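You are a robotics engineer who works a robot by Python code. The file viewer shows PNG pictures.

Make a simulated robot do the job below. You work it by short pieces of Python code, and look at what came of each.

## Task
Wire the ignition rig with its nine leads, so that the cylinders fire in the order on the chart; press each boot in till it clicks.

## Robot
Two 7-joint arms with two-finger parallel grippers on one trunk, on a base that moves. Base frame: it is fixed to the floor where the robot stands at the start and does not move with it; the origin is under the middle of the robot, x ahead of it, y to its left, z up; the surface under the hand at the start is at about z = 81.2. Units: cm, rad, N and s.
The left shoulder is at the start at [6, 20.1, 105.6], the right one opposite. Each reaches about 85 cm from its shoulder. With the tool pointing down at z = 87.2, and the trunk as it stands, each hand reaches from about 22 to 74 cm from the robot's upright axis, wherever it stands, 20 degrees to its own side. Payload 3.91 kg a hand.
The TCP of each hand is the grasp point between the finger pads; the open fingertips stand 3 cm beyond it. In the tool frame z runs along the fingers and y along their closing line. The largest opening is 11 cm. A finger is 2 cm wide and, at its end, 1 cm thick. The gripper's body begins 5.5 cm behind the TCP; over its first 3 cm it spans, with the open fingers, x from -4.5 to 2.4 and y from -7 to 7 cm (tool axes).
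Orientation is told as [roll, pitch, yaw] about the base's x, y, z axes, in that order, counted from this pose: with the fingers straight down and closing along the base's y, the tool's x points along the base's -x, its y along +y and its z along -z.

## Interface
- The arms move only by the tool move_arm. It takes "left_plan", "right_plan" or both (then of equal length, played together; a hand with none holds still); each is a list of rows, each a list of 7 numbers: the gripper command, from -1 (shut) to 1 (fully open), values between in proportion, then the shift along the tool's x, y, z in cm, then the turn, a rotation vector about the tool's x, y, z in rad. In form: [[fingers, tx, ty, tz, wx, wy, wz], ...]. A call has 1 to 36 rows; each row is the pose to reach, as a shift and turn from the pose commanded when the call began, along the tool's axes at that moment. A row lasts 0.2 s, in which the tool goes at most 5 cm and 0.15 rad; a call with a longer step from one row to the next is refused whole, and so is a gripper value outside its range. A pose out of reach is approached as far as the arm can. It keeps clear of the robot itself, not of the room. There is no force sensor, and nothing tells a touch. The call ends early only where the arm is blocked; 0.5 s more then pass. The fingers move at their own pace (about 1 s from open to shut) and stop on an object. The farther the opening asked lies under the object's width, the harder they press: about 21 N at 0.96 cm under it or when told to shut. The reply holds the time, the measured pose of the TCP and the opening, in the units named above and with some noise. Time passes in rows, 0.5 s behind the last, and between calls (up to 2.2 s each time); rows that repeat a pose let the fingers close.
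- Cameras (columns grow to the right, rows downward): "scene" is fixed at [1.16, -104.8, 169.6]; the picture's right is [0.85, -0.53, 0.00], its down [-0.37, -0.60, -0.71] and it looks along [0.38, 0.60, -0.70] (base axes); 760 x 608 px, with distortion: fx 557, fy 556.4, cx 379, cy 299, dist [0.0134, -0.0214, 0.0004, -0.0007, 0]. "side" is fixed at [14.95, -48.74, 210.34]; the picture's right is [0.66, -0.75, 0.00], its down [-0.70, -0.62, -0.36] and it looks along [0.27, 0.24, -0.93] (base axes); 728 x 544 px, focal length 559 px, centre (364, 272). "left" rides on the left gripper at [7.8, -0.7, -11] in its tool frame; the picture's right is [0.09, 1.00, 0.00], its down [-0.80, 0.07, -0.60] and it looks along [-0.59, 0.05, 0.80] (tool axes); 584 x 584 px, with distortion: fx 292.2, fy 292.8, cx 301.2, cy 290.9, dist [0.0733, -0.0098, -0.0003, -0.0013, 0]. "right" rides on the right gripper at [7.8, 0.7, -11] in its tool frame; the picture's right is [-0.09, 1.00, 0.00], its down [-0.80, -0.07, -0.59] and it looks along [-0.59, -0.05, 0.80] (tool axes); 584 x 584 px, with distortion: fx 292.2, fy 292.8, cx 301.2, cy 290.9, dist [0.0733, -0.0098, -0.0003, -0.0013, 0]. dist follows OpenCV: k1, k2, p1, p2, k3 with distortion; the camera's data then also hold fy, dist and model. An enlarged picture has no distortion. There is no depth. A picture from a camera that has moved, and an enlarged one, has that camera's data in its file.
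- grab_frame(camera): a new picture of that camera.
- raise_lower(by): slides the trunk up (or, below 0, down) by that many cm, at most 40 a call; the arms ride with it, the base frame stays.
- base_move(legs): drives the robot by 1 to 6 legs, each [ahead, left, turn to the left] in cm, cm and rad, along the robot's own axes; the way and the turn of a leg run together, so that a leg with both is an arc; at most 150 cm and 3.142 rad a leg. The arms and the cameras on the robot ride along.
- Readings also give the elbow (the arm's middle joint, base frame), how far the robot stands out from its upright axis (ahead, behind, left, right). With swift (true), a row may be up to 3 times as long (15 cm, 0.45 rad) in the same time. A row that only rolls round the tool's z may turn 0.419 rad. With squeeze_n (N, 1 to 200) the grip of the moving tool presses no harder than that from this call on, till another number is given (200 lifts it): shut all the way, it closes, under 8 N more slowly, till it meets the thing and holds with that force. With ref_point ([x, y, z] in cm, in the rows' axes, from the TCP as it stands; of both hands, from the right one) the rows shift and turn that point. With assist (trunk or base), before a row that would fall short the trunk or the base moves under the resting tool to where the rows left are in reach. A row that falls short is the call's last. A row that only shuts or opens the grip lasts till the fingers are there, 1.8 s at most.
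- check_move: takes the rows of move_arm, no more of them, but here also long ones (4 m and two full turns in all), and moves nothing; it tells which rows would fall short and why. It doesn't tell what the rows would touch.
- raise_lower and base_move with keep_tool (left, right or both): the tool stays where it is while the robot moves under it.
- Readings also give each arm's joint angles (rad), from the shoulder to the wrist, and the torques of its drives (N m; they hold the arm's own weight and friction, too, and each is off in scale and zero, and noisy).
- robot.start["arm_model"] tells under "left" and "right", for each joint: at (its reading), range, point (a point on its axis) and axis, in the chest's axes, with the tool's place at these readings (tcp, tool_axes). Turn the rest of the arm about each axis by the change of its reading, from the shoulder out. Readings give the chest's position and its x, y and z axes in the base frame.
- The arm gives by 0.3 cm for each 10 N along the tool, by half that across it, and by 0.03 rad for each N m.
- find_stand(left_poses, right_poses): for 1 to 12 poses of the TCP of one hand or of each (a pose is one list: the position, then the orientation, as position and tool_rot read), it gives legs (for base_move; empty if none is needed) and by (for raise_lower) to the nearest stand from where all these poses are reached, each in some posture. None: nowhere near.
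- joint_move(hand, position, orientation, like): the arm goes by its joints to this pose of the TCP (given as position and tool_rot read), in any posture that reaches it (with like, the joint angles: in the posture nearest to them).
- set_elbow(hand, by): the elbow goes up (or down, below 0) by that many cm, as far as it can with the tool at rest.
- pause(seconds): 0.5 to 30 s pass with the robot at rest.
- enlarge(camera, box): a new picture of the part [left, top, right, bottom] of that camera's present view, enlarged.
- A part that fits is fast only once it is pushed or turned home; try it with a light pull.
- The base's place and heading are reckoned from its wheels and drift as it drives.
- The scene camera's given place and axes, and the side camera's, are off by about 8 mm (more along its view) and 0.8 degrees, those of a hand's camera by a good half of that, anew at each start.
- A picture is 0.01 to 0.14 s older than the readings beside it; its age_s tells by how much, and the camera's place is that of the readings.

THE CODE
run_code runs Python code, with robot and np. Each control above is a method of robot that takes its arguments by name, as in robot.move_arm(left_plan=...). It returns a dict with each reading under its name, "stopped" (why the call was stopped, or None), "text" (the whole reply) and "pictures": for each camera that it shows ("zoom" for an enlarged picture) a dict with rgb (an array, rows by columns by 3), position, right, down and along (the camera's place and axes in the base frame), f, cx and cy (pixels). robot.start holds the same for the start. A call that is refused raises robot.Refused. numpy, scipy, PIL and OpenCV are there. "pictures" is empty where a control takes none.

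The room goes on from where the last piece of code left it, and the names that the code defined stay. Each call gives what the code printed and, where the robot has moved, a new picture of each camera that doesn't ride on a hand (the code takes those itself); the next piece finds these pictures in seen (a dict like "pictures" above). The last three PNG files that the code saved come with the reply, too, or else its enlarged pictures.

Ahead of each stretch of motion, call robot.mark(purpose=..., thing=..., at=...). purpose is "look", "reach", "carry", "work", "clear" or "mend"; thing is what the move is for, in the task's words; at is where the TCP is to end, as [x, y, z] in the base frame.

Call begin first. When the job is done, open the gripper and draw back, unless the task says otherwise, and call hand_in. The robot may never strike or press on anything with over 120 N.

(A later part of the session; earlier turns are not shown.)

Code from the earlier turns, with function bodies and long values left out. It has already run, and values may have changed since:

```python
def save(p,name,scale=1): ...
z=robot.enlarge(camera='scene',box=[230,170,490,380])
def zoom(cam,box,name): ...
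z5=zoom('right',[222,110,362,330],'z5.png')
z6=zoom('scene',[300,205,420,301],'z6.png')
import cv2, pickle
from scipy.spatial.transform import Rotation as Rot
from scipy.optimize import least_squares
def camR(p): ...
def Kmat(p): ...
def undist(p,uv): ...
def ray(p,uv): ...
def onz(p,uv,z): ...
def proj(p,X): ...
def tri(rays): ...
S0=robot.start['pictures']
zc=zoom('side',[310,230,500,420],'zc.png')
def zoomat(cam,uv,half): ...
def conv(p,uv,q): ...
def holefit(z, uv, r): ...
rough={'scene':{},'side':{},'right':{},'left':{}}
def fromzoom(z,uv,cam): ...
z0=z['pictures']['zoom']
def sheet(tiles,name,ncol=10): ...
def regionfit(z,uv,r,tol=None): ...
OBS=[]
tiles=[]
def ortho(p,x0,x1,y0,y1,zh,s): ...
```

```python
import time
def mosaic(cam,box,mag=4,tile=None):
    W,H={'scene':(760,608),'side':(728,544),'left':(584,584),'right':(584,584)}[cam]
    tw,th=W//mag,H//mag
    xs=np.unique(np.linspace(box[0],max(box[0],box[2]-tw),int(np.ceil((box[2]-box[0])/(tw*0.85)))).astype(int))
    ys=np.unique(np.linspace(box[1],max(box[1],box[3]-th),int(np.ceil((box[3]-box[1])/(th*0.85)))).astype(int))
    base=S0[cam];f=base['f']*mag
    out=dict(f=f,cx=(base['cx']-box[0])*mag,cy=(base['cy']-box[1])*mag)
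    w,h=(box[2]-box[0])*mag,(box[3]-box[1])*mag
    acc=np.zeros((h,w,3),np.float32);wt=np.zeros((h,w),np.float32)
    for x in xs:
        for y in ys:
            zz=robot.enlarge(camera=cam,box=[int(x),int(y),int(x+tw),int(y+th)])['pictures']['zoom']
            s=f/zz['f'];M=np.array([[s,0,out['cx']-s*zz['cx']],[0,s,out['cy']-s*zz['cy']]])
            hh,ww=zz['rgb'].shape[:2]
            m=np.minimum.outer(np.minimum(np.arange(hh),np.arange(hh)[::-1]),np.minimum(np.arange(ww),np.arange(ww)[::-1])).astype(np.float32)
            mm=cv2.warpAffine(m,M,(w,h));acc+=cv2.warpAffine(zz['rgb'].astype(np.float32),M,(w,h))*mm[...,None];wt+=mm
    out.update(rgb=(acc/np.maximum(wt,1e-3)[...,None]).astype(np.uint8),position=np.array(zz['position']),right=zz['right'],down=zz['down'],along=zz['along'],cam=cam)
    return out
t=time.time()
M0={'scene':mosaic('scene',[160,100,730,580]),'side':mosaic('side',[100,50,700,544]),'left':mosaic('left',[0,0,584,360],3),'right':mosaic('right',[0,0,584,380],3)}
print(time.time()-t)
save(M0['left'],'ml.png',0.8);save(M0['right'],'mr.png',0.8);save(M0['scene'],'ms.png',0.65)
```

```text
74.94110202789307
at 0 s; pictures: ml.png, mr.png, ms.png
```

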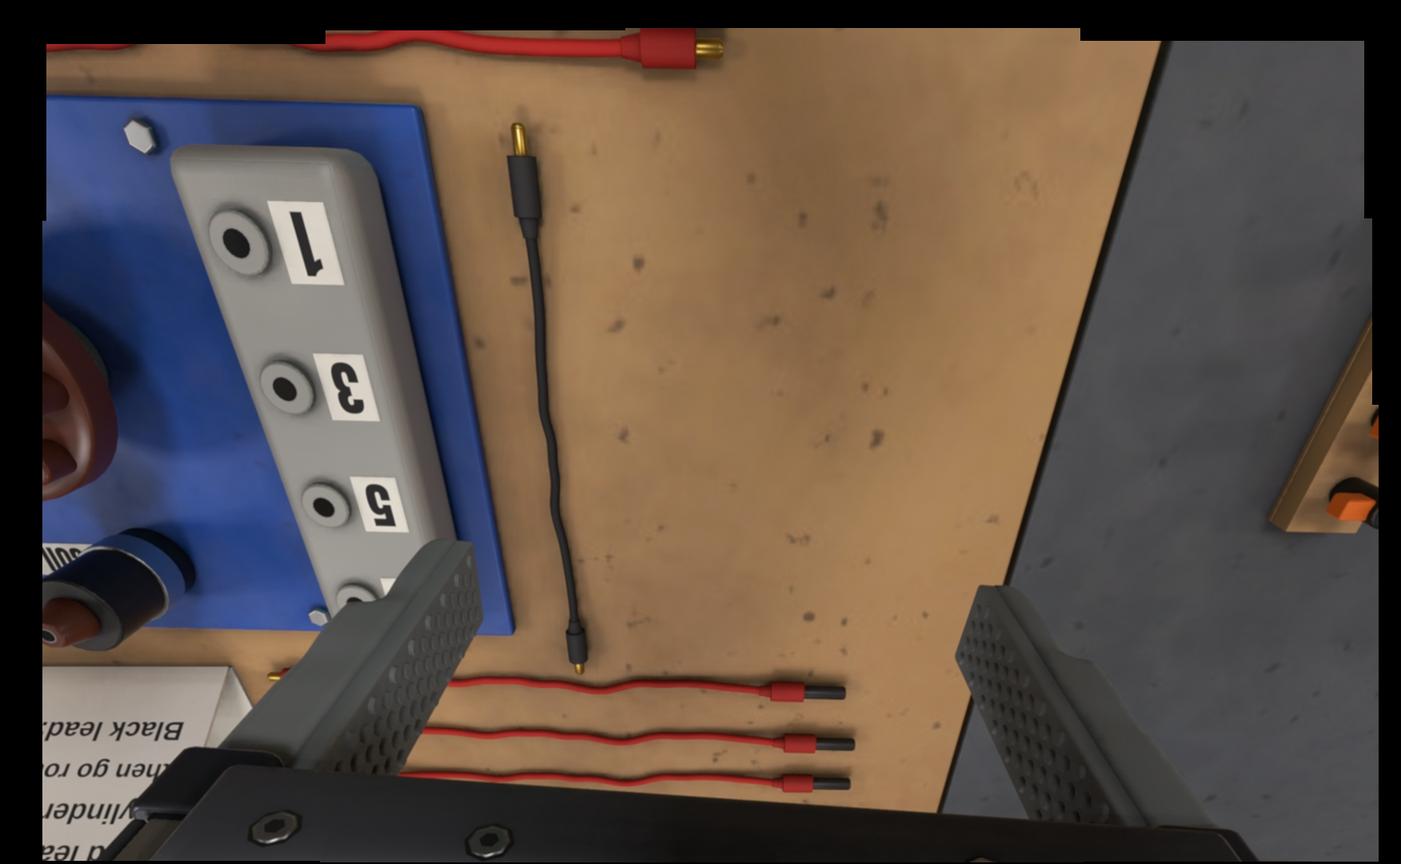

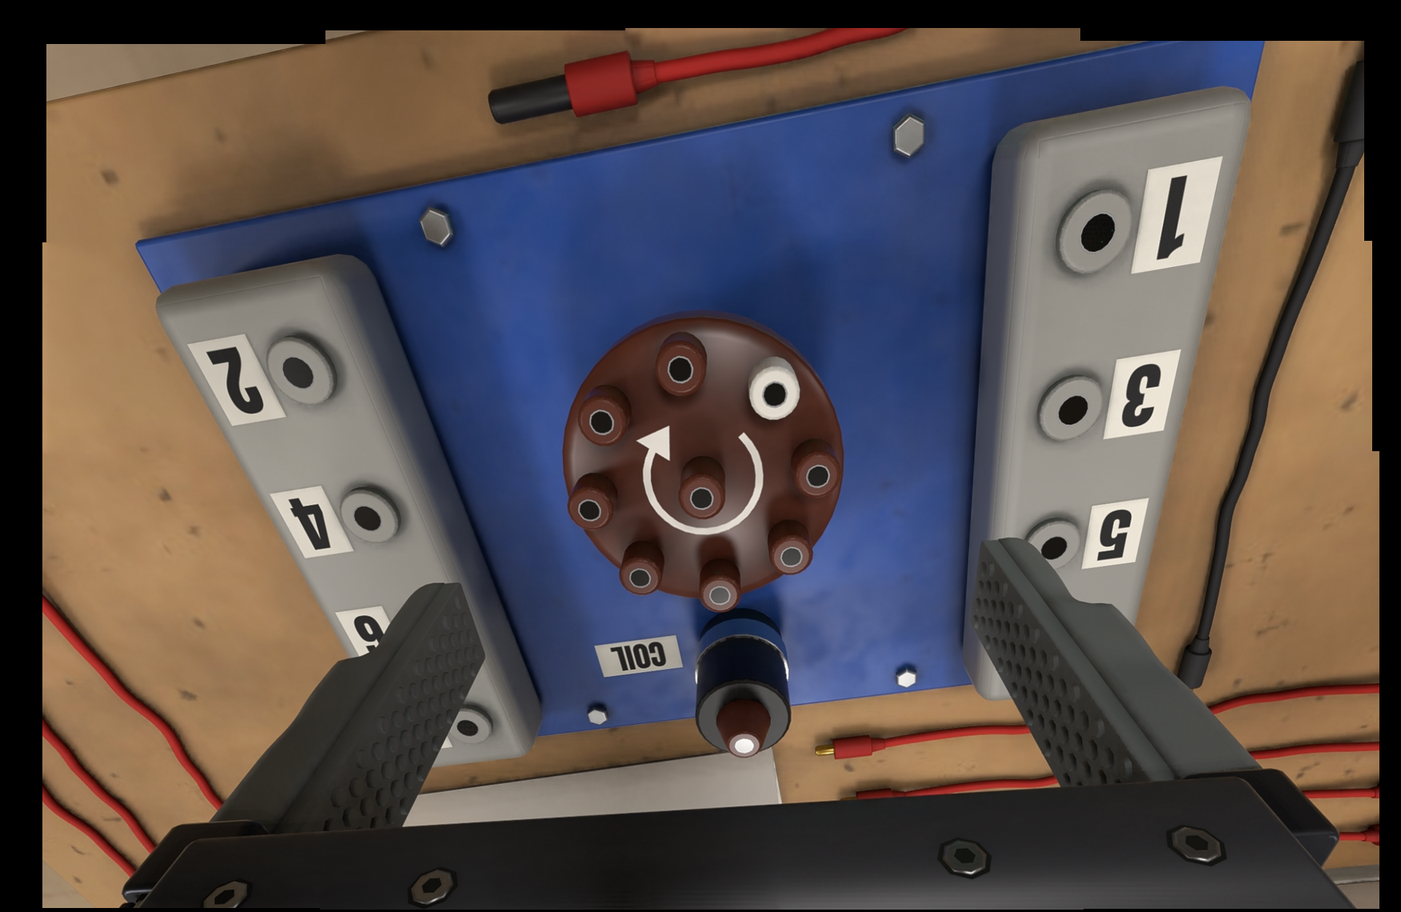

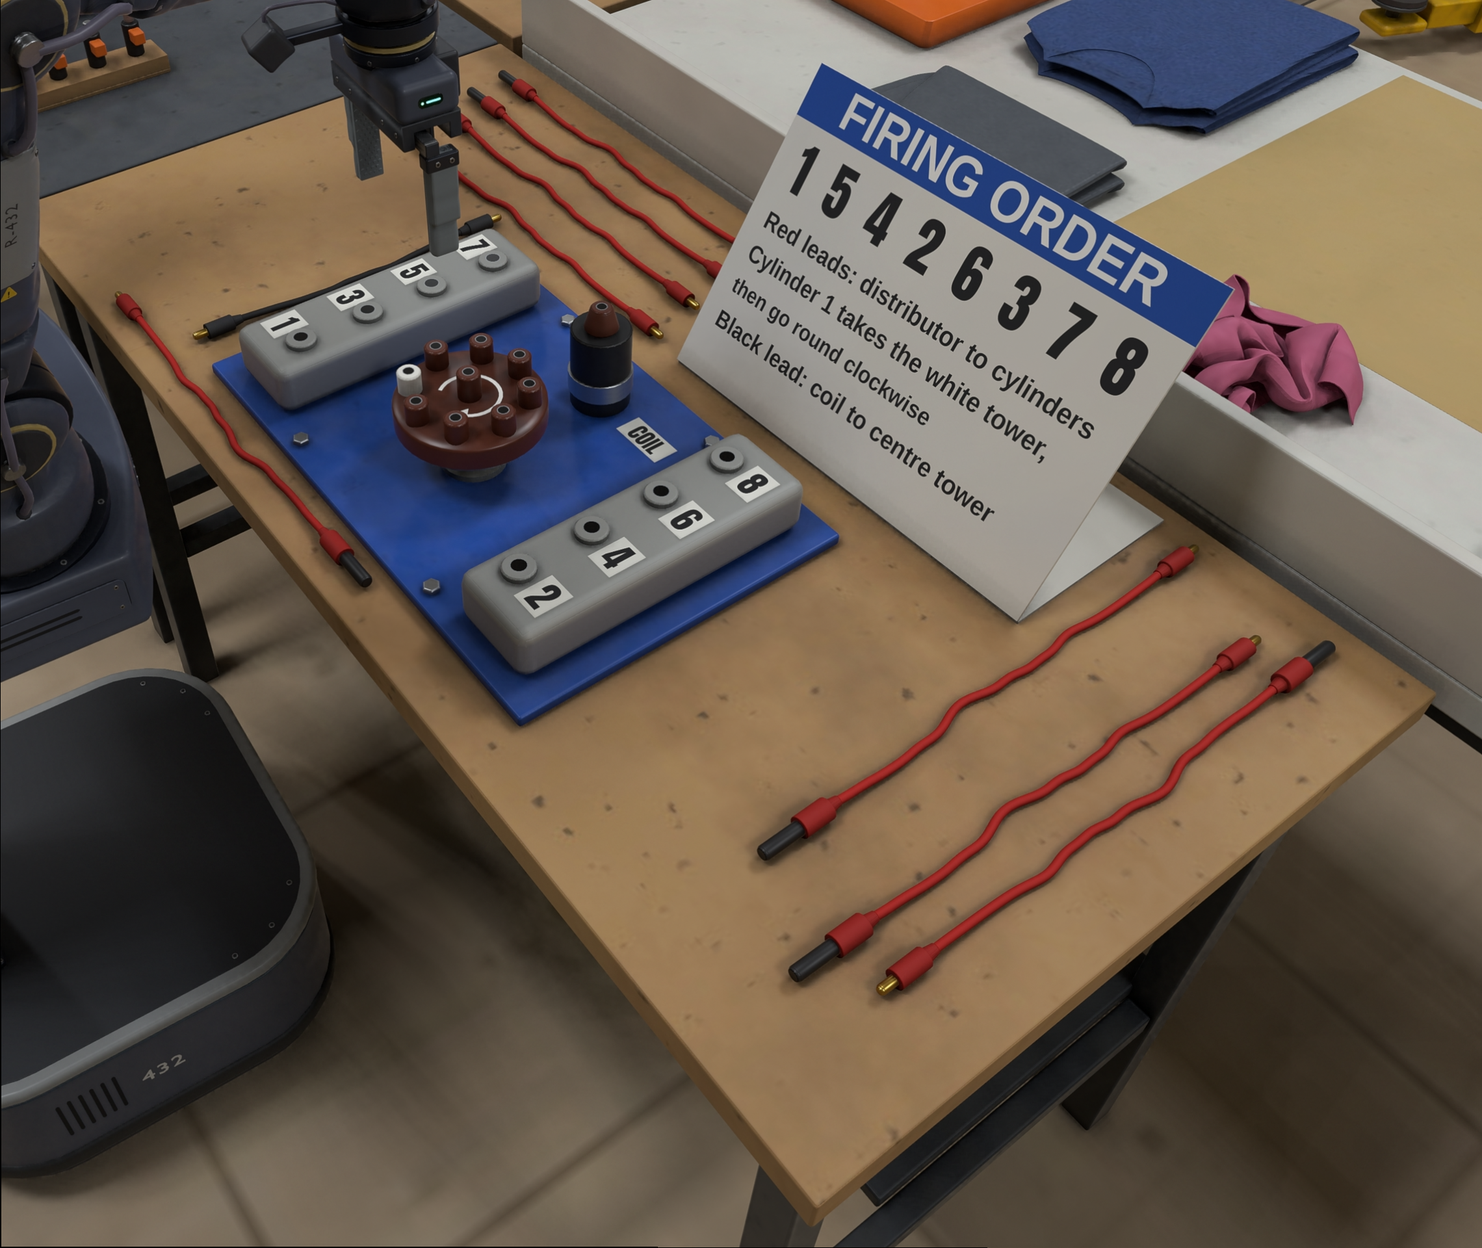

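```python
R0m=np.diag([-1.,1,-1])
def rpy2R(r): return Rot.from_euler('xyz',r).as_matrix()@R0m
def R2rpy(R): return Rot.from_matrix(R@R0m.T).as_euler('xyz')
# camera corrections: [dx,dy,dz (camera axes), rotation vector (camera axes)]
CAL={c:np.zeros(6) for c in ['scene','side','left','right']}
def corr(pos,R,c):
    return pos+R.T@c[:3], Rot.from_rotvec(c[3:]).as_matrix()@R
def cal(p,cam=None):
    cam=cam or p['cam'];q=dict(p)
    pos,R=corr(np.array(p['position'],float),camR(p),CAL[cam]);q.update(position=pos,right=R[0],down=R[1],along=R[2],cam=cam);return q
SIG={'scene':0.0003,'side':0.0003,'left':0.001,'right':0.001}
def rigpts(q):
    # q: dist cx,cy,phase,radius,zt,ztc, coil xyz, bank centre x,y,yaw,pitch,halfsep,zc
    P={}
    for i,k in enumerate(['t1','t5','t4','t2','t6','t3','t7','t8']):
        a=q[2]-i*np.pi/4;P[k]=np.array([q[0]+q[3]*np.cos(a),q[1]+q[3]*np.sin(a),q[4]])
    P['tc']=np.array([q[0],q[1],q[5]]);P['coil']=np.array(q[6:9])
    ex=np.array([np.cos(q[11]),np.sin(q[11]),0]);ey=np.array([-ex[1],ex[0],0])
    for i in range(4):
        for s,k in [(1,2*i+1),(-1,2*i+2)]:
            P['c%d'%k]=np.array([q[9],q[10],q[14]])+ex*((i-1.5)*q[12]+s*q[15])+s*q[13]*ey
    return P
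RIG=np.array([43.2,-20.9,2.4,4.3,93.5,94,56.6,-20,95,47,-21,0.06,6.8,16.5,89,0])
ZT=81.2;PTS={}
def BA(verbose=True):
    global RIG,ZT,PTS,CAL
    cams=list(CAL);names=sorted({o['name'] for o in OBS if o['name'].startswith('s')})
    x0=np.concatenate([np.concatenate([CAL[c] for c in cams]),RIG,[ZT]]+[PTS[n][:2] for n in names])
    ci=np.array([cams.index(o['cam']) for o in OBS]);pos=np.array([o['pos'] for o in OBS]);Rs=np.array([o['R'] for o in OBS]);nn=np.array([o['n'] for o in OBS])
    sg=np.array([o.get('sig',SIG[o['cam']]) for o in OBS])
    def unpack(x):
        P=rigpts(x[24:40]);P.update({n:np.array([x[41+2*i],x[42+2*i],x[40]]) for i,n in enumerate(names)});return P
    def f(x,raw=False):
        C=x[:24].reshape(4,6);P=unpack(x)
        X=np.array([o['X'] if 'X' in o else P[o['name']] for o in OBS])
        c=np.einsum('nij,nj->ni',Rs,X-pos)-C[ci,:3]
        c=np.einsum('nij,nj->ni',Rot.from_rotvec(C[:,3:]).as_matrix()[ci],c)
        r=(c[:,:2]/c[:,2:]-nn)/sg[:,None]
        if raw: return r
        r=r/(1+(r**2).sum(1,keepdims=True)/9)**0.25
        pr=C/np.array([[.6,.6,1.2,.009,.009,.009]]*2+[[.3,.3,.5,.006,.006,.006]]*2)
        return np.concatenate([r.ravel(),pr.ravel(),[(x[40]-81.2)/0.3]])
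    s=least_squares(f,x0,x_scale='jac');x=s.x
    for i,c in enumerate(cams): CAL[c]=x[6*i:6*i+6]
    RIG=x[24:40];ZT=x[40];PTS.update(unpack(x))
    r=f(x,True);cov=np.linalg.pinv(s.jac.T@s.jac);sd=np.sqrt(np.diag(cov))
    for o,rr in zip(OBS,r): o['res']=rr
    if verbose:
        for i,c in enumerate(cams): print(c,CAL[c][:3],np.round(CAL[c][3:]*1000,1),'rms',np.sqrt((r[ci==i]**2).mean()).round(2),(ci==i).sum())
        print('RIG',RIG,'ZT',ZT);print('sd',sd[24:41])
BA()
def hp(im):
    g=np.log(im.astype(np.float32).mean(2)+10);return cv2.GaussianBlur(g,(0,0),1.2)-cv2.GaussianBlur(g,(0,0),7)
def woodmask(im):
    h=cv2.cvtColor(im,cv2.COLOR_RGB2HSV);return ((h[...,0]>=9)&(h[...,0]<=22)&(h[...,1]>55)&(h[...,2]>60)).astype(np.uint8)
s=12;X1,Y1=96,52
O={c:ortho(cal(M0[c]),22,X1,-88,Y1,ZT,s) for c in M0}
Hh={c:hp(O[c]) for c in O};Wm={c:cv2.erode(woodmask(O[c]),np.ones((27,27),np.uint8)) for c in O}
save(np.vstack([np.clip(128+Hh[c]*600,0,255).astype(np.uint8)*Wm[c] for c in ['scene','side']]),'hp.png',0.7)
```

```text
scene [-0.17   0.436  0.646] [10.   1.5  0.5] rms 0.1 18
side [ 0.084 -0.019 -0.642] [ 0.1 -3.2  1. ] rms 0.04 12
left [-0.118  0.221 -0.39 ] [4.3 4.3 1.7] rms 0.2 3
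right [ 0.145 -0.156  0.293] [ 4.6 -1.9  3.5] rms 0.1 16
RIG [ 43.787 -20.193   2.424   5.189  90.744  91.336  57.721 -19.249  91.938  47.268 -19.946   0.068   6.984  17.471  87.142  -0.002] ZT 81.2
sd [0.291 0.239 0.004 0.034 0.395 0.394 0.341 0.254 0.396 0.304 0.249 0.004 0.046 0.113 0.411 0.028 0.3  ]
at 0 s; pictures: hp.png
```

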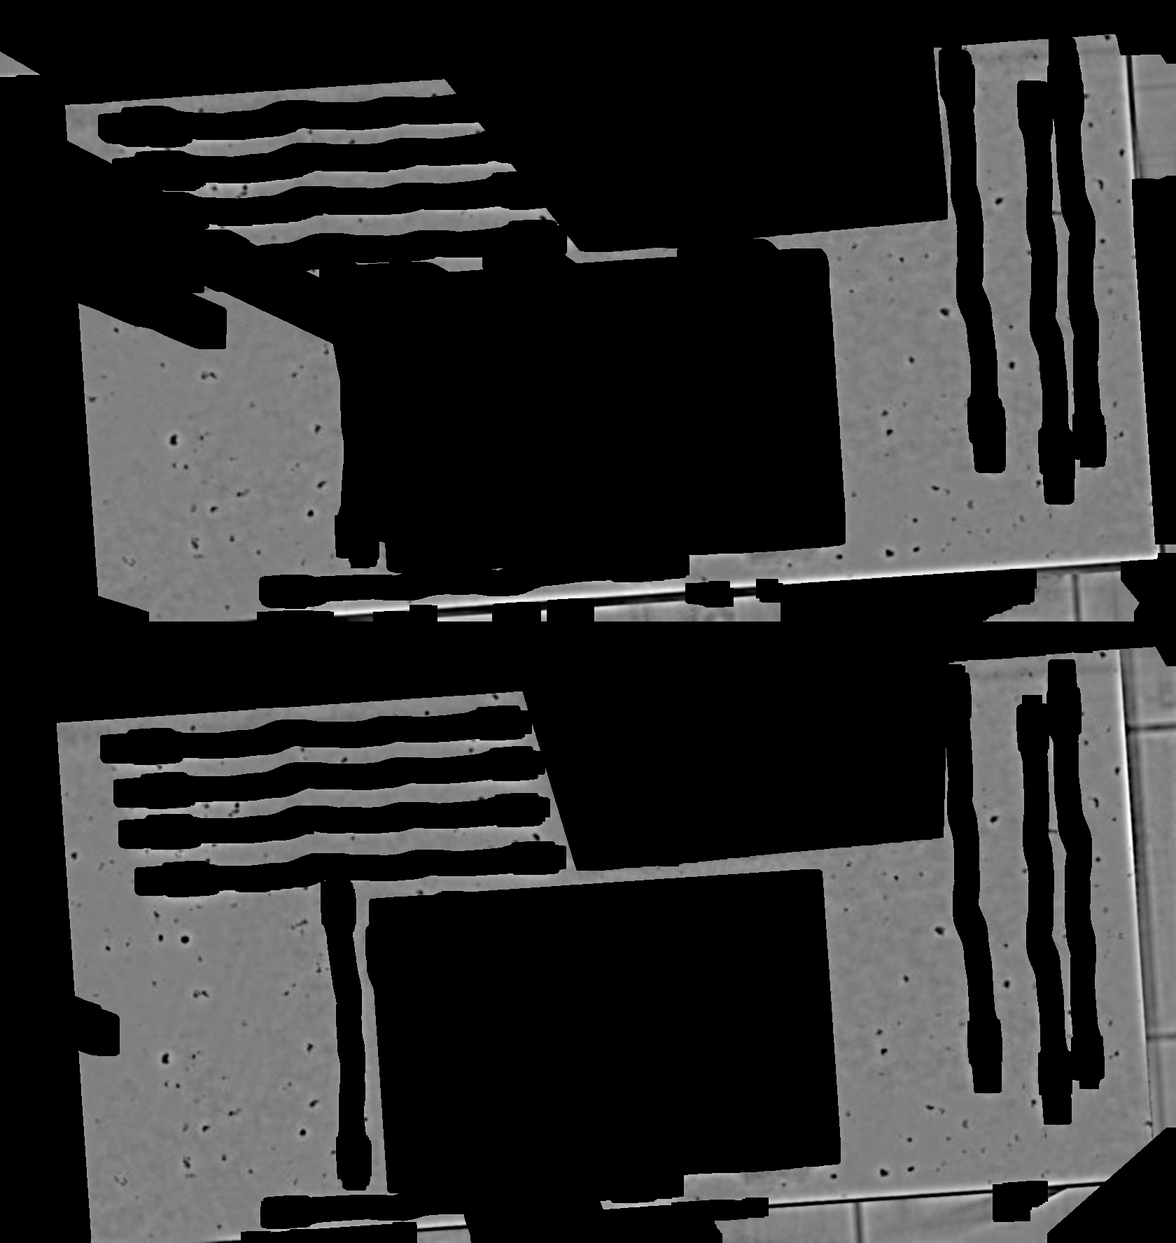

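```python
from scipy.ndimage import minimum_filter
def o2w(ij): return np.array([X1-ij[0]/s,Y1-ij[1]/s,ZT0])
ZT0=ZT
H=cv2.GaussianBlur(Hh['side'],(0,0),1.5)
pk=np.argwhere((H==minimum_filter(H,25))&(H<-0.07)&(Wm['side']>0))
def intable(X):
    ex=np.array([np.cos(.068),np.sin(.068)]);ey=np.array([-ex[1],ex[0]]);d=X[:2]-np.array([47.27,-19.95])
    return -18<d@ex<42 and -62<d@ey<64
pk=[p for p in pk if intable(o2w(p))];print(len(pk))
def addobs(cam,name,p,uv,**kw):
    OBS.append(dict(cam=cam,name=name,n=undist(p,uv)[0],pos=np.array(p['position'],float),R=camR(p),**kw))
def subpix(r):
    _,mx,_,(x,y)=cv2.minMaxLoc(r)
    if 0<x<r.shape[1]-1 and 0<y<r.shape[0]-1:
        dx=(r[y,x-1]-r[y,x+1])/(2*(r[y,x-1]-2*r[y,x]+r[y,x+1]));dy=(r[y-1,x]-r[y+1,x])/(2*(r[y-1,x]-2*r[y,x]+r[y+1,x]))
        return mx,x+dx,y+dy
    return 0,x,y
SPK={};cnt={c:0 for c in O}
for n,p in enumerate(pk):
    i,j=p;T=Hh['side'][i-11:i+12,j-11:j+12];got=[]
    for c in ['scene','left','right']:
        w=28
        if i<w or j<w: continue
        r=cv2.matchTemplate(Hh[c][i-w:i+w+1,j-w:j+w+1],T,cv2.TM_CCOEFF_NORMED);mx,x,y=subpix(r)
        ij=(i+y-(w-11),j+x-(w-11))
        if mx>0.88 and Wm[c][int(ij[0]),int(ij[1])]: got.append((c,ij))
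    if got:
        nm='s%d'%n;PTS[nm]=o2w(p);SPK[nm]=T
        for c,ij in got+[('side',p)]:
            addobs(c,nm,M0[c],proj(cal(M0[c]),o2w(ij))[0]);cnt[c]+=1
print(cnt);BA()
print([(o['cam'],o['name'],o['res'].round(1)) for o in OBS if np.abs(o['res']).max()>1.5])
zl=zoom('left',[140,190,260,310],'zl.png');zr=zoom('right',[370,190,490,310],'zr.png')
```

```text
61
{'scene': 47, 'side': 55, 'left': 28, 'right': 9}
scene [-0.425 -0.033  1.105] [9.8 0.8 0.2] rms 0.15 65
side [ 0.046 -0.159 -0.291] [ 0.4 -2.8  0.6] rms 0.15 67
left [-0.24   0.191 -0.728] [8.  7.5 4.9] rms 0.13 31
right [ 0.125  0.016 -0.064] [ 5.9 -1.5  3.4] rms 0.15 25
RIG [ 43.664 -20.205   2.423   5.149  91.389  91.976  57.489 -19.275  92.578  47.122 -19.963   0.067   6.931  17.333  87.815   0.001] ZT 80.85923704539641
sd [0.235 0.217 0.003 0.026 0.22  0.222 0.257 0.232 0.224 0.24  0.222 0.003 0.035 0.085 0.226 0.024 0.241]
[]
at 0 s; pictures: zl.png, zr.png
```

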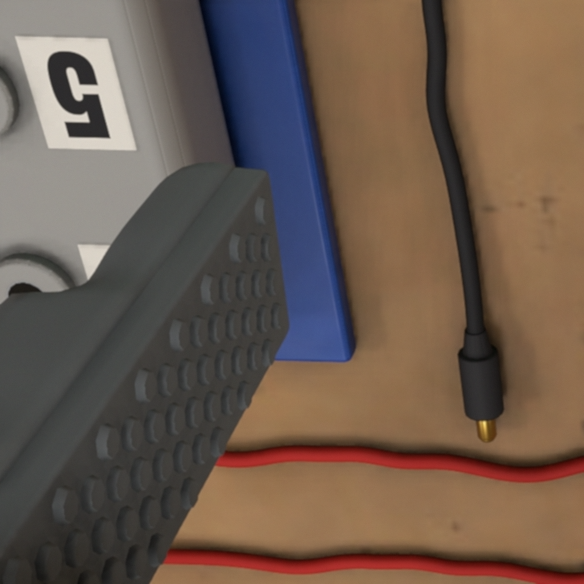

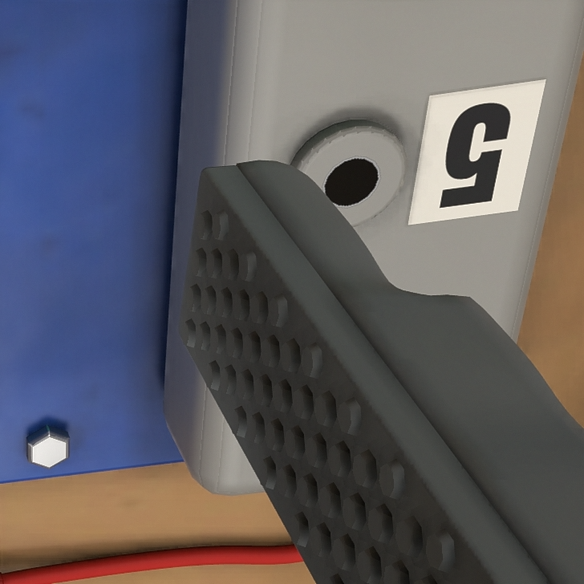

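```python
zd=zoom('scene',[0,200,400,570],'zd.png');ze=zoom('side',[0,200,380,544],'ze.png')
save(ortho(cal(M0['side']),22,100,-88,52,ZT+0.9,10),'o.png')
print(zd['f'],zd['cx'],zd['cy'],ze['f'],ze['cx'],ze['cy'])
```

```text
913.0 642.7 162.4 883.5 575.6 113.9
at 0 s; pictures: zd.png, ze.png, o.png
```

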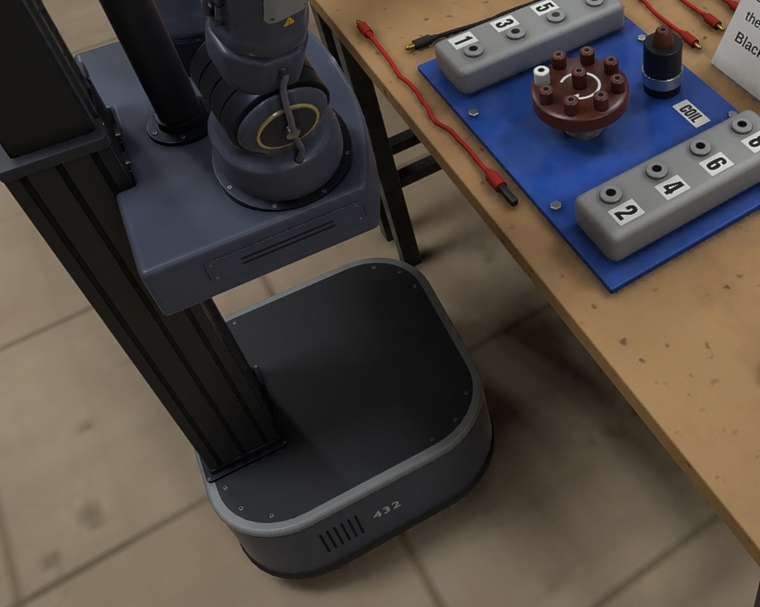

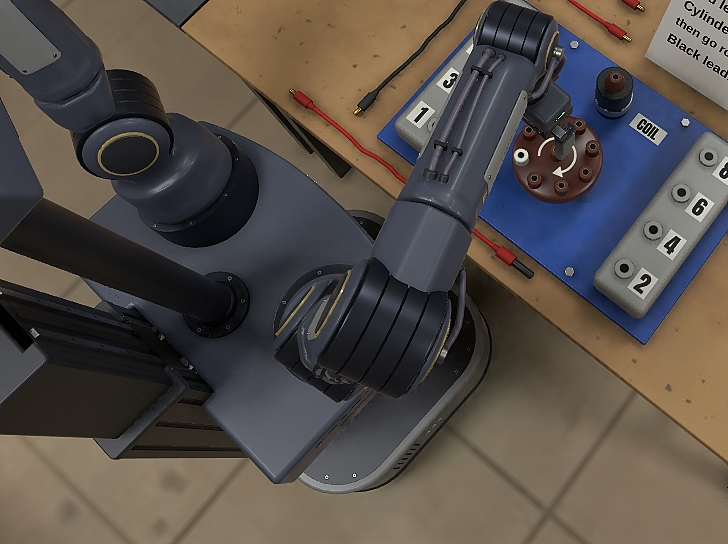

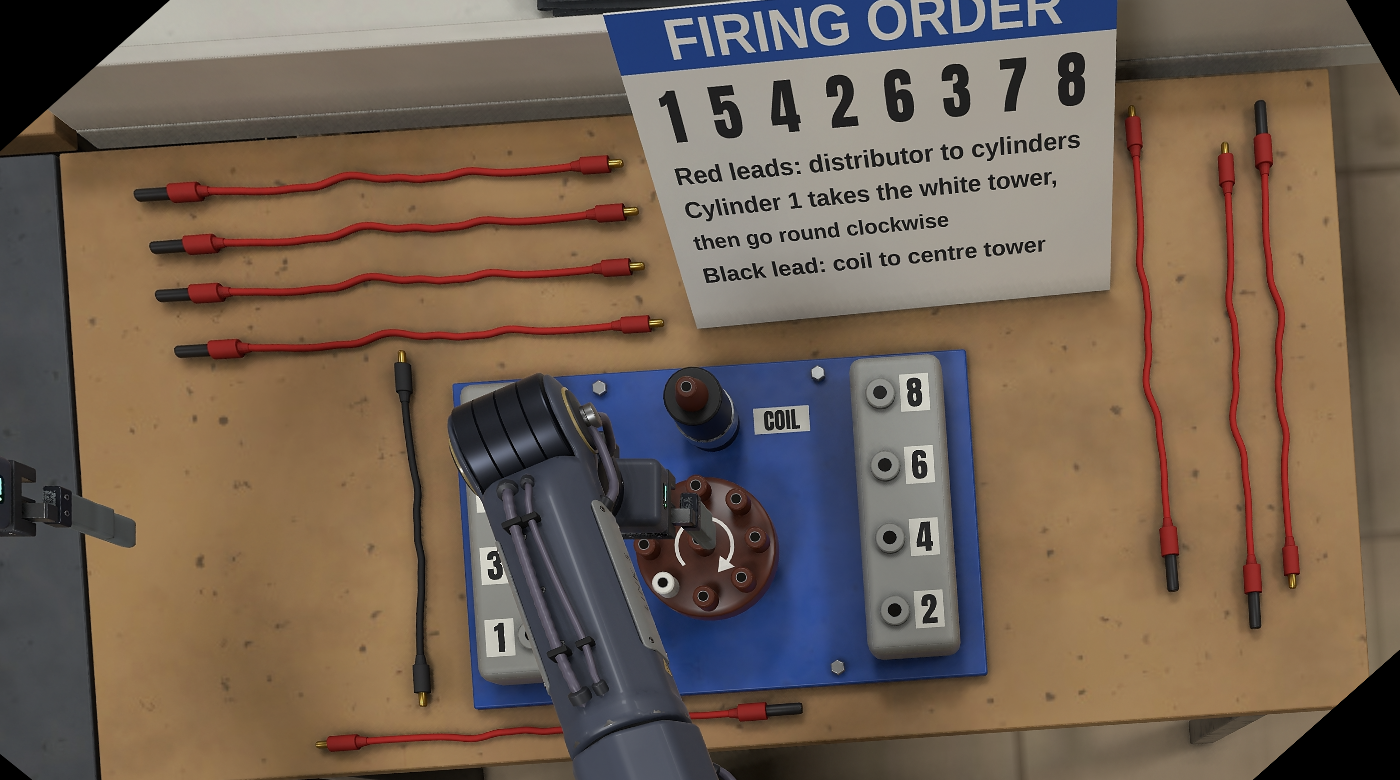

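```python
D=cal(zd,'scene');E=cal(ze,'side')
print('chest rear top corner',tri([ray(D,(139,275)),ray(E,(277,484))]))
print('chest notch',tri([ray(D,(117,197)),ray(E,(205,408))]))
def ony(p,uv,y):
    o,d=ray(p,uv);return o+d*(y-o[1])/d[1]
def onx(p,uv,x):
    o,d=ray(p,uv);return o+d*(x-o[0])/d[0]
Xc=tri([ray(D,(139,275)),ray(E,(277,484))])[0]
for uv in [(139,275),(163,315),(379,225),(366,188)]: print(uv,ony(D,uv,Xc[1]))
for uv in [(360,228),(320,192),(260,157)]: print('front',uv,onz(E,uv,Xc[2]))
for uv in [(410,262),(387,238)]: print('leg',onz(D,uv,0))
for uv in [(490,450),(430,520),(320,575)]: print('base low',onz(D,uv,3))
print('post',onz(E,(217,305),Xc[2]))
A=cal(S0['scene'],'scene');B=cal(S0['side'],'side')
for n,a,b in [('chartTL',(475.5,125),(454,137)),('chartTR',(634,208.5),(628,236)),('chartBL',(421.5,238),(408,238)),('chartBR',(552,339),(551,329)),('rail',(361,87),(284,31))]:
    print(n,tri([ray(A,a),ray(B,b)]))
print('chart foot',onz(A,(607,300),ZT))
for uv in [(100,780),(60,155),(1328,70),(1367,705)]: print('table',100-uv[1]/10,52-uv[0]/10)
o1=ortho(cal(M0['left']),23,41,6,24,ZT+0.85,50);o2=ortho(cal(M0['right']),25,33,-32,-14,ZT+0.95,50)
save(np.vstack([o1,o2]),'o.png')
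```

```text
chest rear top corner (array([-12.478, -23.14 ,  89.997]), [0.179524209757971, 0.17952420975797811])
chest notch (array([-12.542,  -9.208,  89.65 ]), [0.05099801933056832, 0.050998019330573914])
(139, 275) [-12.65  -23.14   90.049]
(163, 315) [-12.771 -23.14   82.741]
(379, 225) [ 12.972 -23.14   82.586]
(366, 188) [ 12.816 -23.14   89.412]
front (360, 228) [17.347 -6.975 89.997]
front (320, 192) [17.18   1.043 89.997]
front (260, 157) [15.002 11.335 89.997]
leg [26.278 39.325  0.   ]
leg [24.366 49.198  0.   ]
base low [ 21.402 -15.458   3.   ]
base low [  6.061 -22.19    3.   ]
base low [-14.277 -21.085   3.   ]
post [-2.779 -0.289 89.997]
chartTL (array([ 82.08 , -16.091, 106.853]), [0.0037169157706159594, 0.003716915770623594])
chartTR (array([ 86.245, -57.349, 107.54 ]), [0.20680033077720553, 0.2068003307772081])
chartBL (array([ 66.848, -18.39 ,  82.053]), [0.21572739347043748, 0.21572739347041092])
chartBR (array([ 71.393, -59.043,  81.296]), [0.04967201956883847, 0.0496720195688309])
rail (array([88.351, 45.613, 90.587]), [0.2212306952861005, 0.22123069528611225])
chart foot [ 90.302 -56.971  80.859]
table 22.0 42.0
table 84.5 46.0
table 93.0 -80.80000000000001
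table 29.5 -84.69999999999999
at 0 s; pictures: o.png
```

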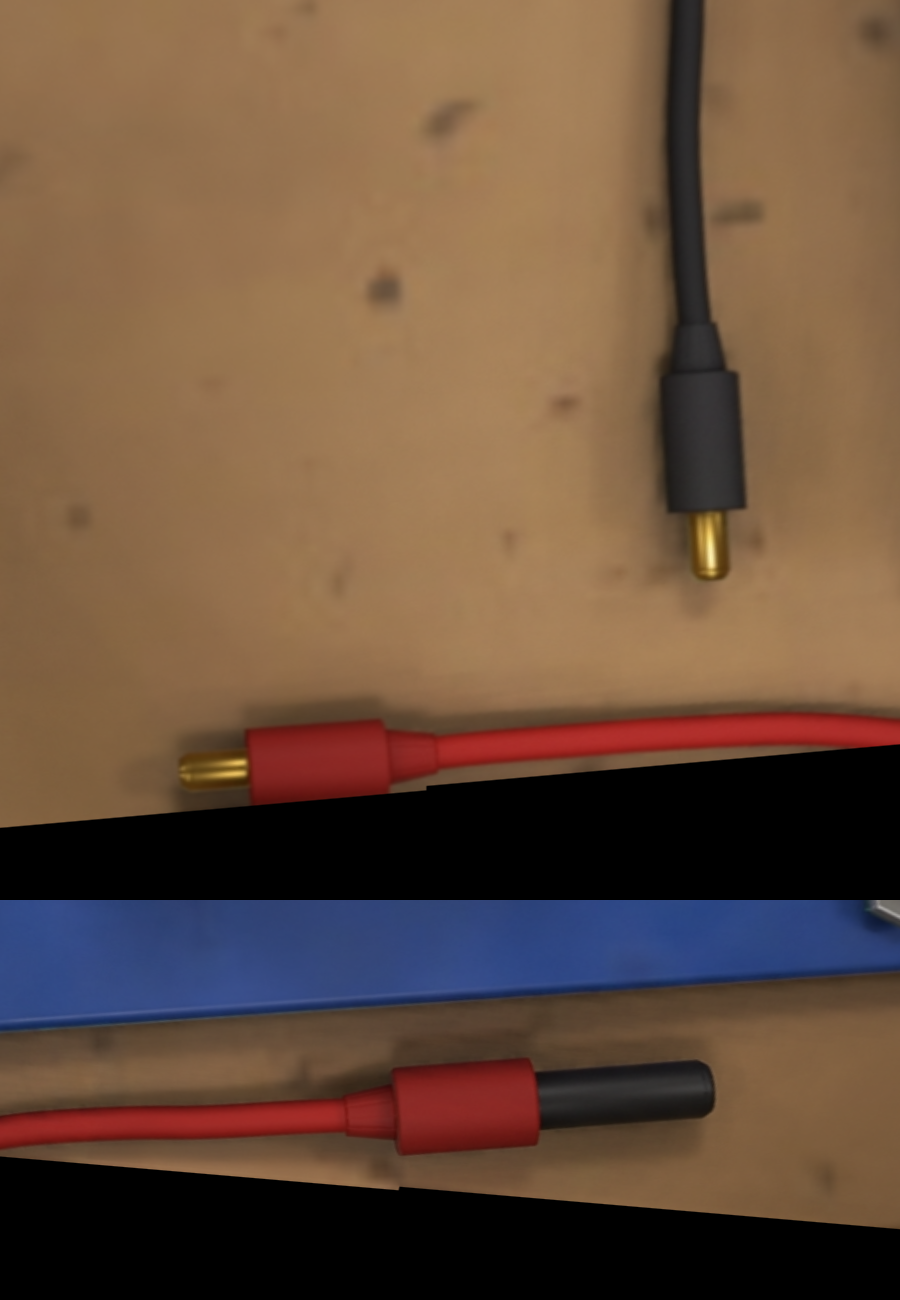

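```python
AM=robot.start['arm_model']
def rotv(ax,a):
    K=np.array([[0,-ax[2],ax[1]],[ax[2],0,-ax[0]],[-ax[1],ax[0],0]]);return np.eye(3)+np.sin(a)*K+(1-np.cos(a))*K@K
ARM={h:dict(at=np.array(m['at']),rng=np.array(m['range']),pt=np.array(m['point'],float),ax=np.array([np.array(a)/np.linalg.norm(a) for a in m['axis']]),tcp=np.array(m['tcp'],float),R=np.array(m['tool_axes'],float).T) for h,m in AM.items()}
def fk(h,q):
    m=ARM[h];R=np.eye(3);t=np.zeros(3);P=[];A=[]
    for i in range(7):
        p=R@m['pt'][i]+t;a=R@m['ax'][i];P.append(p);A.append(a)
        Q=rotv(a,q[i]-m['at'][i]);R=Q@R;t=Q@(t-p)+p
    return R@m['tcp']+t,R@m['R'],np.array(P),np.array(A)
def chest(b):  # b: x,y,heading,trunk rise
    return np.array([b[0]+0.3,b[1],105.4+b[3]]),rotv([0,0,1],b[2])
def ik(h,p,R,q0,b=(0,0,0,0),qn=None,it=60,k=0.1):
    c,Rc=chest(b);p=Rc.T@(p-c);R=Rc.T@R;q=np.array(q0,float);m=ARM[h];lo,hi=m['rng'].T
    for i in range(it):
        pp,RR,P,A=fk(h,q);e=np.r_[(p-pp)/30,Rot.from_matrix(R@RR.T).as_rotvec()]
        J=np.vstack([np.cross(A,pp-P).T/30,A.T]);Ji=J.T@np.linalg.inv(J@J.T+1e-4*np.eye(6))
        g=np.zeros(7) if qn is None else (qn-q)*k
        g=g+0.5*(np.maximum(0,lo+0.35-q)-np.maximum(0,q-hi+0.35))
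        if i>it-6: g=g*0
        dq=Ji@e+(np.eye(7)-Ji@J)@g;n=np.abs(dq).max()
        if n>0.3: dq*=0.3/n
        q=np.clip(q+dq,lo,hi)
        if n<2e-4: break
    pp,RR,P,A=fk(h,q)
    return q,np.linalg.norm(p-pp)+30*Rot.from_matrix(R@RR.T).magnitude()
UP=np.array([0,0,1.])
def hv(deg): return np.array([np.cos(np.radians(deg)),np.sin(np.radians(deg)),0])
def Rpick(az,th=45,s=1,lean=0):
    a=hv(az);t=np.radians(th);z=np.sin(t)*a-np.cos(t)*UP;x=s*(np.cos(t)*a+np.sin(t)*UP)
    return rotv(a,np.radians(lean))@np.stack([x,np.cross(z,x),z],1)
def Rins(az,th=45,s=1):   # az: the way the fingers point, seen from above
    a=hv(az);t=np.radians(th);z=np.cos(t)*a-np.sin(t)*UP;x=s*(-np.sin(t)*a-np.cos(t)*UP)
    return np.stack([x,np.cross(z,x),z],1)
GP=np.array([-0.4,0,2.6])
def tcp_for(G,R,s=1): return np.array(G,float)-R@(GP*[s,1,1])
ENDS={'Np':((25.7,17.6),94),'Ns':((28.8,-23.4),-86),'Bn':((32.2,9.8),183),'Bf':((62.3,11.6),3),
'L1s':((65.2,29.4),94),'L1p':((67.6,-11.5),-87),'L2s':((70.7,31.4),93),'L2p':((73.3,-9.6),-87),'L3s':((75.7,32),94),'L3p':((78.7,-9),-87),'L4s':((80.8,33.7),94),'L4p':((83.6,-7.5),-87),
'R1s':((46,-65),184),'R1p':((86.7,-61.4),4),'R2s':((42.2,-73.2),184),'R2p':((82.8,-70.6),4),'R3p':((44.1,-77),184),'R3s':((85,-74.3),4)}
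def pickpose(e,th=45,s=1,lean=0):
    (x,y),az=ENDS[e];R=Rpick(az,th,s,lean);return tcp_for([x,y,82],R,s),R
def inspose(k,az,th=45,s=1,up=0):
    R=Rins(az,th,s);return tcp_for(PTS[k]+UP*(1.6+up),R,s),R
def test(h,pose,b=(0,0,0,0)):
    q0=ARM[h]['at'];best=None
    for j7 in (0,2,-2):
        qq=q0.copy();qq[6]=j7
        q,e=ik(h,*pose,qq,b,qn=np.r_[q0[:6],j7],k=0.03);mg=np.minimum(q-ARM[h]['rng'][:,0],ARM[h]['rng'][:,1]-q).min()
        sc=(e>0.3)*10+e-mg
        if best is None or sc<best[0]: best=(sc,q,e,mg)
    return best[1:]
for e,h in [('Np','left'),('Ns','right'),('Bn','right'),('Bn','left'),('Bf','left'),('Bf','right'),('L1s','left'),('L1p','left'),('L1p','right')]:
    q,er,mg=test(h,pickpose(e));print(e,h,q.round(2),round(er,2),round(mg,2))
for k,h,az in [('t2','left',-30),('t2','left',-60),('t2','left',-90),('t2','right',0),('t2','right',30),('c2','right',90),('c2','right',45),('tc','right',30),('tc','right',90),('coil','left',-90),('t8','left',-30),('t8','right',20),('c5','left',-90),('c5','left',-45)]:
    q,er,mg=test(h,inspose(k,az));print(k,h,az,q.round(2),round(er,2),round(mg,2))
```

```text
Np left [-0.88  1.03 -0.26  2.23 -0.73  0.91 -0.08] 0.0 0.42
Ns right [-0.52  0.93 -0.1   2.32 -1.21  1.02  0.06] 0.0 0.33
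Bn right [-0.46  1.31  0.18  1.26 -0.02  1.43  0.69] 0.0 0.58
Bn left [-0.19  1.   -0.05  1.67 -0.07  1.29  0.39] 0.0 0.72
Bf left [ 0.11  1.02  0.36  1.75 -2.25  0.73 -1.16] 0.0 0.61
Bf right [-0.58  1.28  0.    1.33 -1.68  0.61 -1.24] 0.0 0.78
L1s left [-0.19  1.4  -0.38  0.71 -0.76  1.35 -1.11] 0.0 0.66
L1p left [-0.11  1.53  0.37  0.5   0.07  1.02  1.69] 0.0 0.47
L1p right [-0.3   1.95 -0.19  0.03 -0.92  1.84 -1.41] 22.03 0.0
t2 left -30 [-1.27  1.06 -0.61  1.71  0.8   0.02 -0.38] 0.0 0.94
t2 left -60 [-0.6   0.89  0.05  1.7   0.51  0.05 -1.  ] 0.0 0.95
t2 left -90 [-0.35  0.99  0.23  1.45  0.38  0.55 -1.42] 0.0 1.07
t2 right 0 [ 0.31  0.41  0.43  2.31 -2.29  0.57  2.05] 0.0 0.34
t2 right 30 [ 0.31  0.34  0.1   2.2  -1.42 -0.19  0.61] 0.0 0.45
c2 right 90 [ 1.03  0.61  0.35  1.53  0.13  1.32 -2.33] 0.0 0.67
c2 right 45 [ 0.96  0.35  0.01  1.98  0.79  0.85 -2.38] 0.0 0.63
tc right 30 [ 0.3   0.21  0.03  2.36 -1.37 -0.25  0.53] 0.0 0.3
tc right 90 [ 0.76  0.56  0.54  1.77  0.17  1.01 -1.95] 0.0 0.88
coil left -90 [-0.33  1.14  0.2   1.04  0.3   0.82 -1.37] 0.0 0.92
t8 left -30 [-0.76  0.92  0.36  1.93 -1.84  0.76  1.99] 0.0 0.73
t8 right 20 [ 1.5   0.47  1.42  2.58 -2.31  0.4   1.47] 0.0 0.07
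c5 left -90 [ 0.02  0.84  0.22  1.67  0.46  0.64 -1.83] 0.0 0.98
c5 left -45 [-0.08  0.74  0.29  2.07  0.38 -0.24 -1.04] 0.0 0.58
at 0 s; pictures: none, as the robot has not moved
```

```python
GF={'left':{'sA-':(162,520),'sB-':(304,526),'sB+':(620,548),'sA+':(748,558),'fN-':(291,339),'fF-':(299,388),'fN+':(614,367),'fF+':(599,410)},
'right':{'sA-':(128,567),'sB-':(267,556),'sB+':(605,538),'sA+':(757,531),'fN-':(286,366),'fF-':(301,410),'fN+':(617,338),'fF+':(609,388)}}
tiles=[];GZ={}
for h in GF:
    for k,uv in GF[h].items():
        zz=zoomat(h,np.array(uv)/1.5,48);u=np.round(conv(S0[h],np.array(uv)/1.5,zz));GZ[h,k]=(zz,u)
        t=cv2.resize(cv2.getRectSubPix(zz['rgb'],(161,161),tuple(map(float,u))),(322,322),interpolation=cv2.INTER_CUBIC)
        t=np.clip(t.astype(float)*1.6,0,255).astype(np.uint8)
        for d in range(-60,61,20): cv2.circle(t,(161+2*d,161),1,(0,255,0),-1);cv2.circle(t,(161,161+2*d),1,(0,255,0),-1)
        cv2.putText(t,h+k,(2,14),0,0.55,(255,255,0),1);tiles.append(t)
sheet(tiles,'g.png',4)
for i in range(4):
    r=robot.grab_frame(camera='left');print(r['pictures']['left']['position'],r['pictures']['left']['along'],list(r.keys()))
```

```text
[ 30.85  21.53 129.13] [ 0.59   0.053 -0.806] ['stopped', 'text', 'taken', 'pictures']
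[ 30.85  21.53 129.13] [ 0.59   0.053 -0.806] ['stopped', 'text', 'taken', 'pictures']
[ 30.85  21.53 129.13] [ 0.59   0.053 -0.806] ['stopped', 'text', 'taken', 'pictures']
[ 30.85  21.53 129.13] [ 0.59   0.053 -0.806] ['stopped', 'text', 'taken', 'pictures']
at 0 s; pictures: g.png
```

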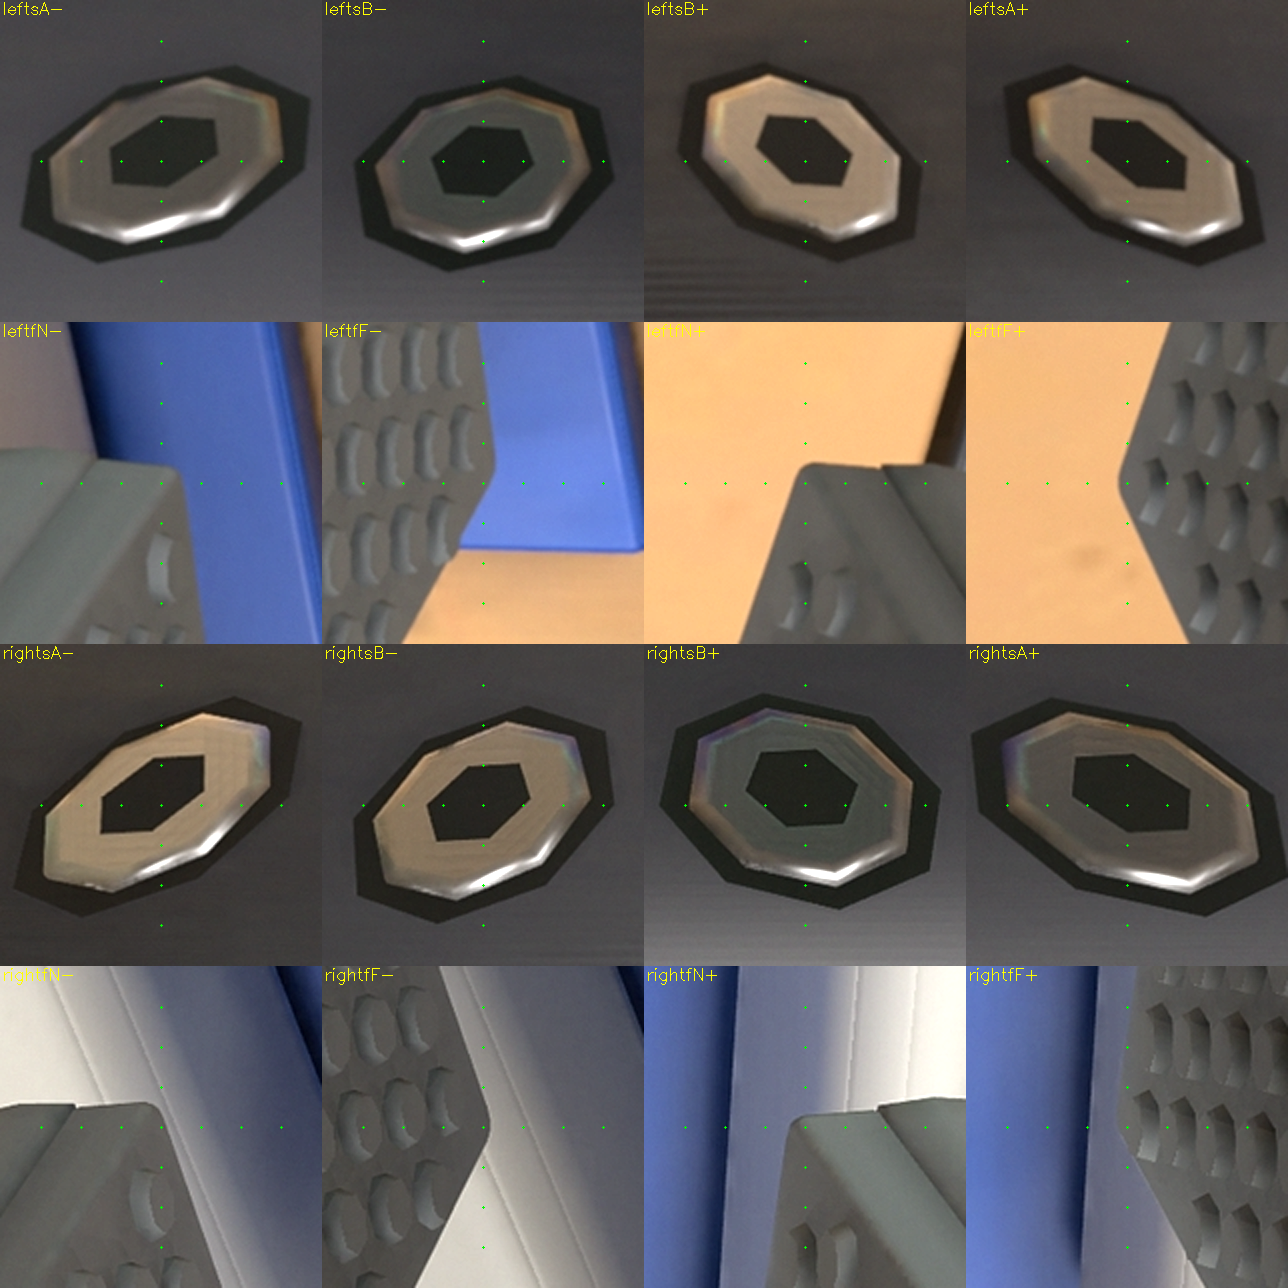

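```python
off={'left':{'sA-':(1.5,-5),'sB-':(-.5,0),'sB+':(0,-5.5),'sA+':(6,-3.5),'fN-':(10,-7.5),'fF-':(6.5,-3.5),'fN+':(-1.5,-11),'fF+':(-5.5,.5)},
'right':{'sA-':(-4.5,-5),'sB-':(-2.5,-1.5),'sB+':(-1.5,-8.5),'sA+':(2,-6),'fN-':(-2,-13),'fF-':(4.5,1.5),'fN+':(-7.5,-4.5),'fF+':(-5,3)}}
MOUNT={}
for h in ['left','right']:
    R=rpy2R(robot.start[h+'_tool_rot']);p=np.array(robot.start[h+'_position'])
    MOUNT[h]=(R.T@(S0[h]['position']-p),camR(S0[h])@R);print(h,MOUNT[h][0],'\n',MOUNT[h][1].round(4))
GOBS=[]
for (h,k),(zz,u) in GZ.items():
    n=undist(zz,u+np.array(off[h][k]))[0];GOBS.append((h,k,n))
    pos,R=corr(*MOUNT[h],CAL[h]);d=R.T@np.r_[n,1]
    X=pos+d*((3-pos[2])/d[2] if k[0]=='f' else (2.4-pos[0])/d[0]);print(h,k,X)
```

```text
left [  7.812  -0.669 -10.965] 
 [[ 0.089  0.996  0.001]
 [-0.802  0.072 -0.593]
 [-0.591  0.052  0.805]]
right [  7.74    0.639 -11.151] 
 [[-0.088  0.996 -0.001]
 [-0.802 -0.072 -0.593]
 [-0.591 -0.051  0.805]]
left sA- [ 2.4   -5.024 -6.809]
left sB- [ 2.4   -2.88  -6.804]
left sB+ [ 2.4    2.356 -6.793]
left sA+ [ 2.4    4.509 -6.791]
left fN- [ 0.934 -6.071  3.   ]
left fF- [-1.105 -6.076  3.   ]
left fN+ [0.963 5.533 3.   ]
left fF+ [-1.054  5.539  3.   ]
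right sA- [ 2.4   -4.702 -6.764]
right sB- [ 2.4   -2.572 -6.763]
right sB+ [ 2.4    2.622 -6.765]
right sA+ [ 2.4    4.761 -6.766]
right fN- [ 0.947 -5.734  3.   ]
right fF- [-1.077 -5.741  3.   ]
right fN+ [0.951 5.813 3.   ]
right fF+ [-1.1    5.829  3.   ]
at 0 s; pictures: none, as the robot has not moved
```

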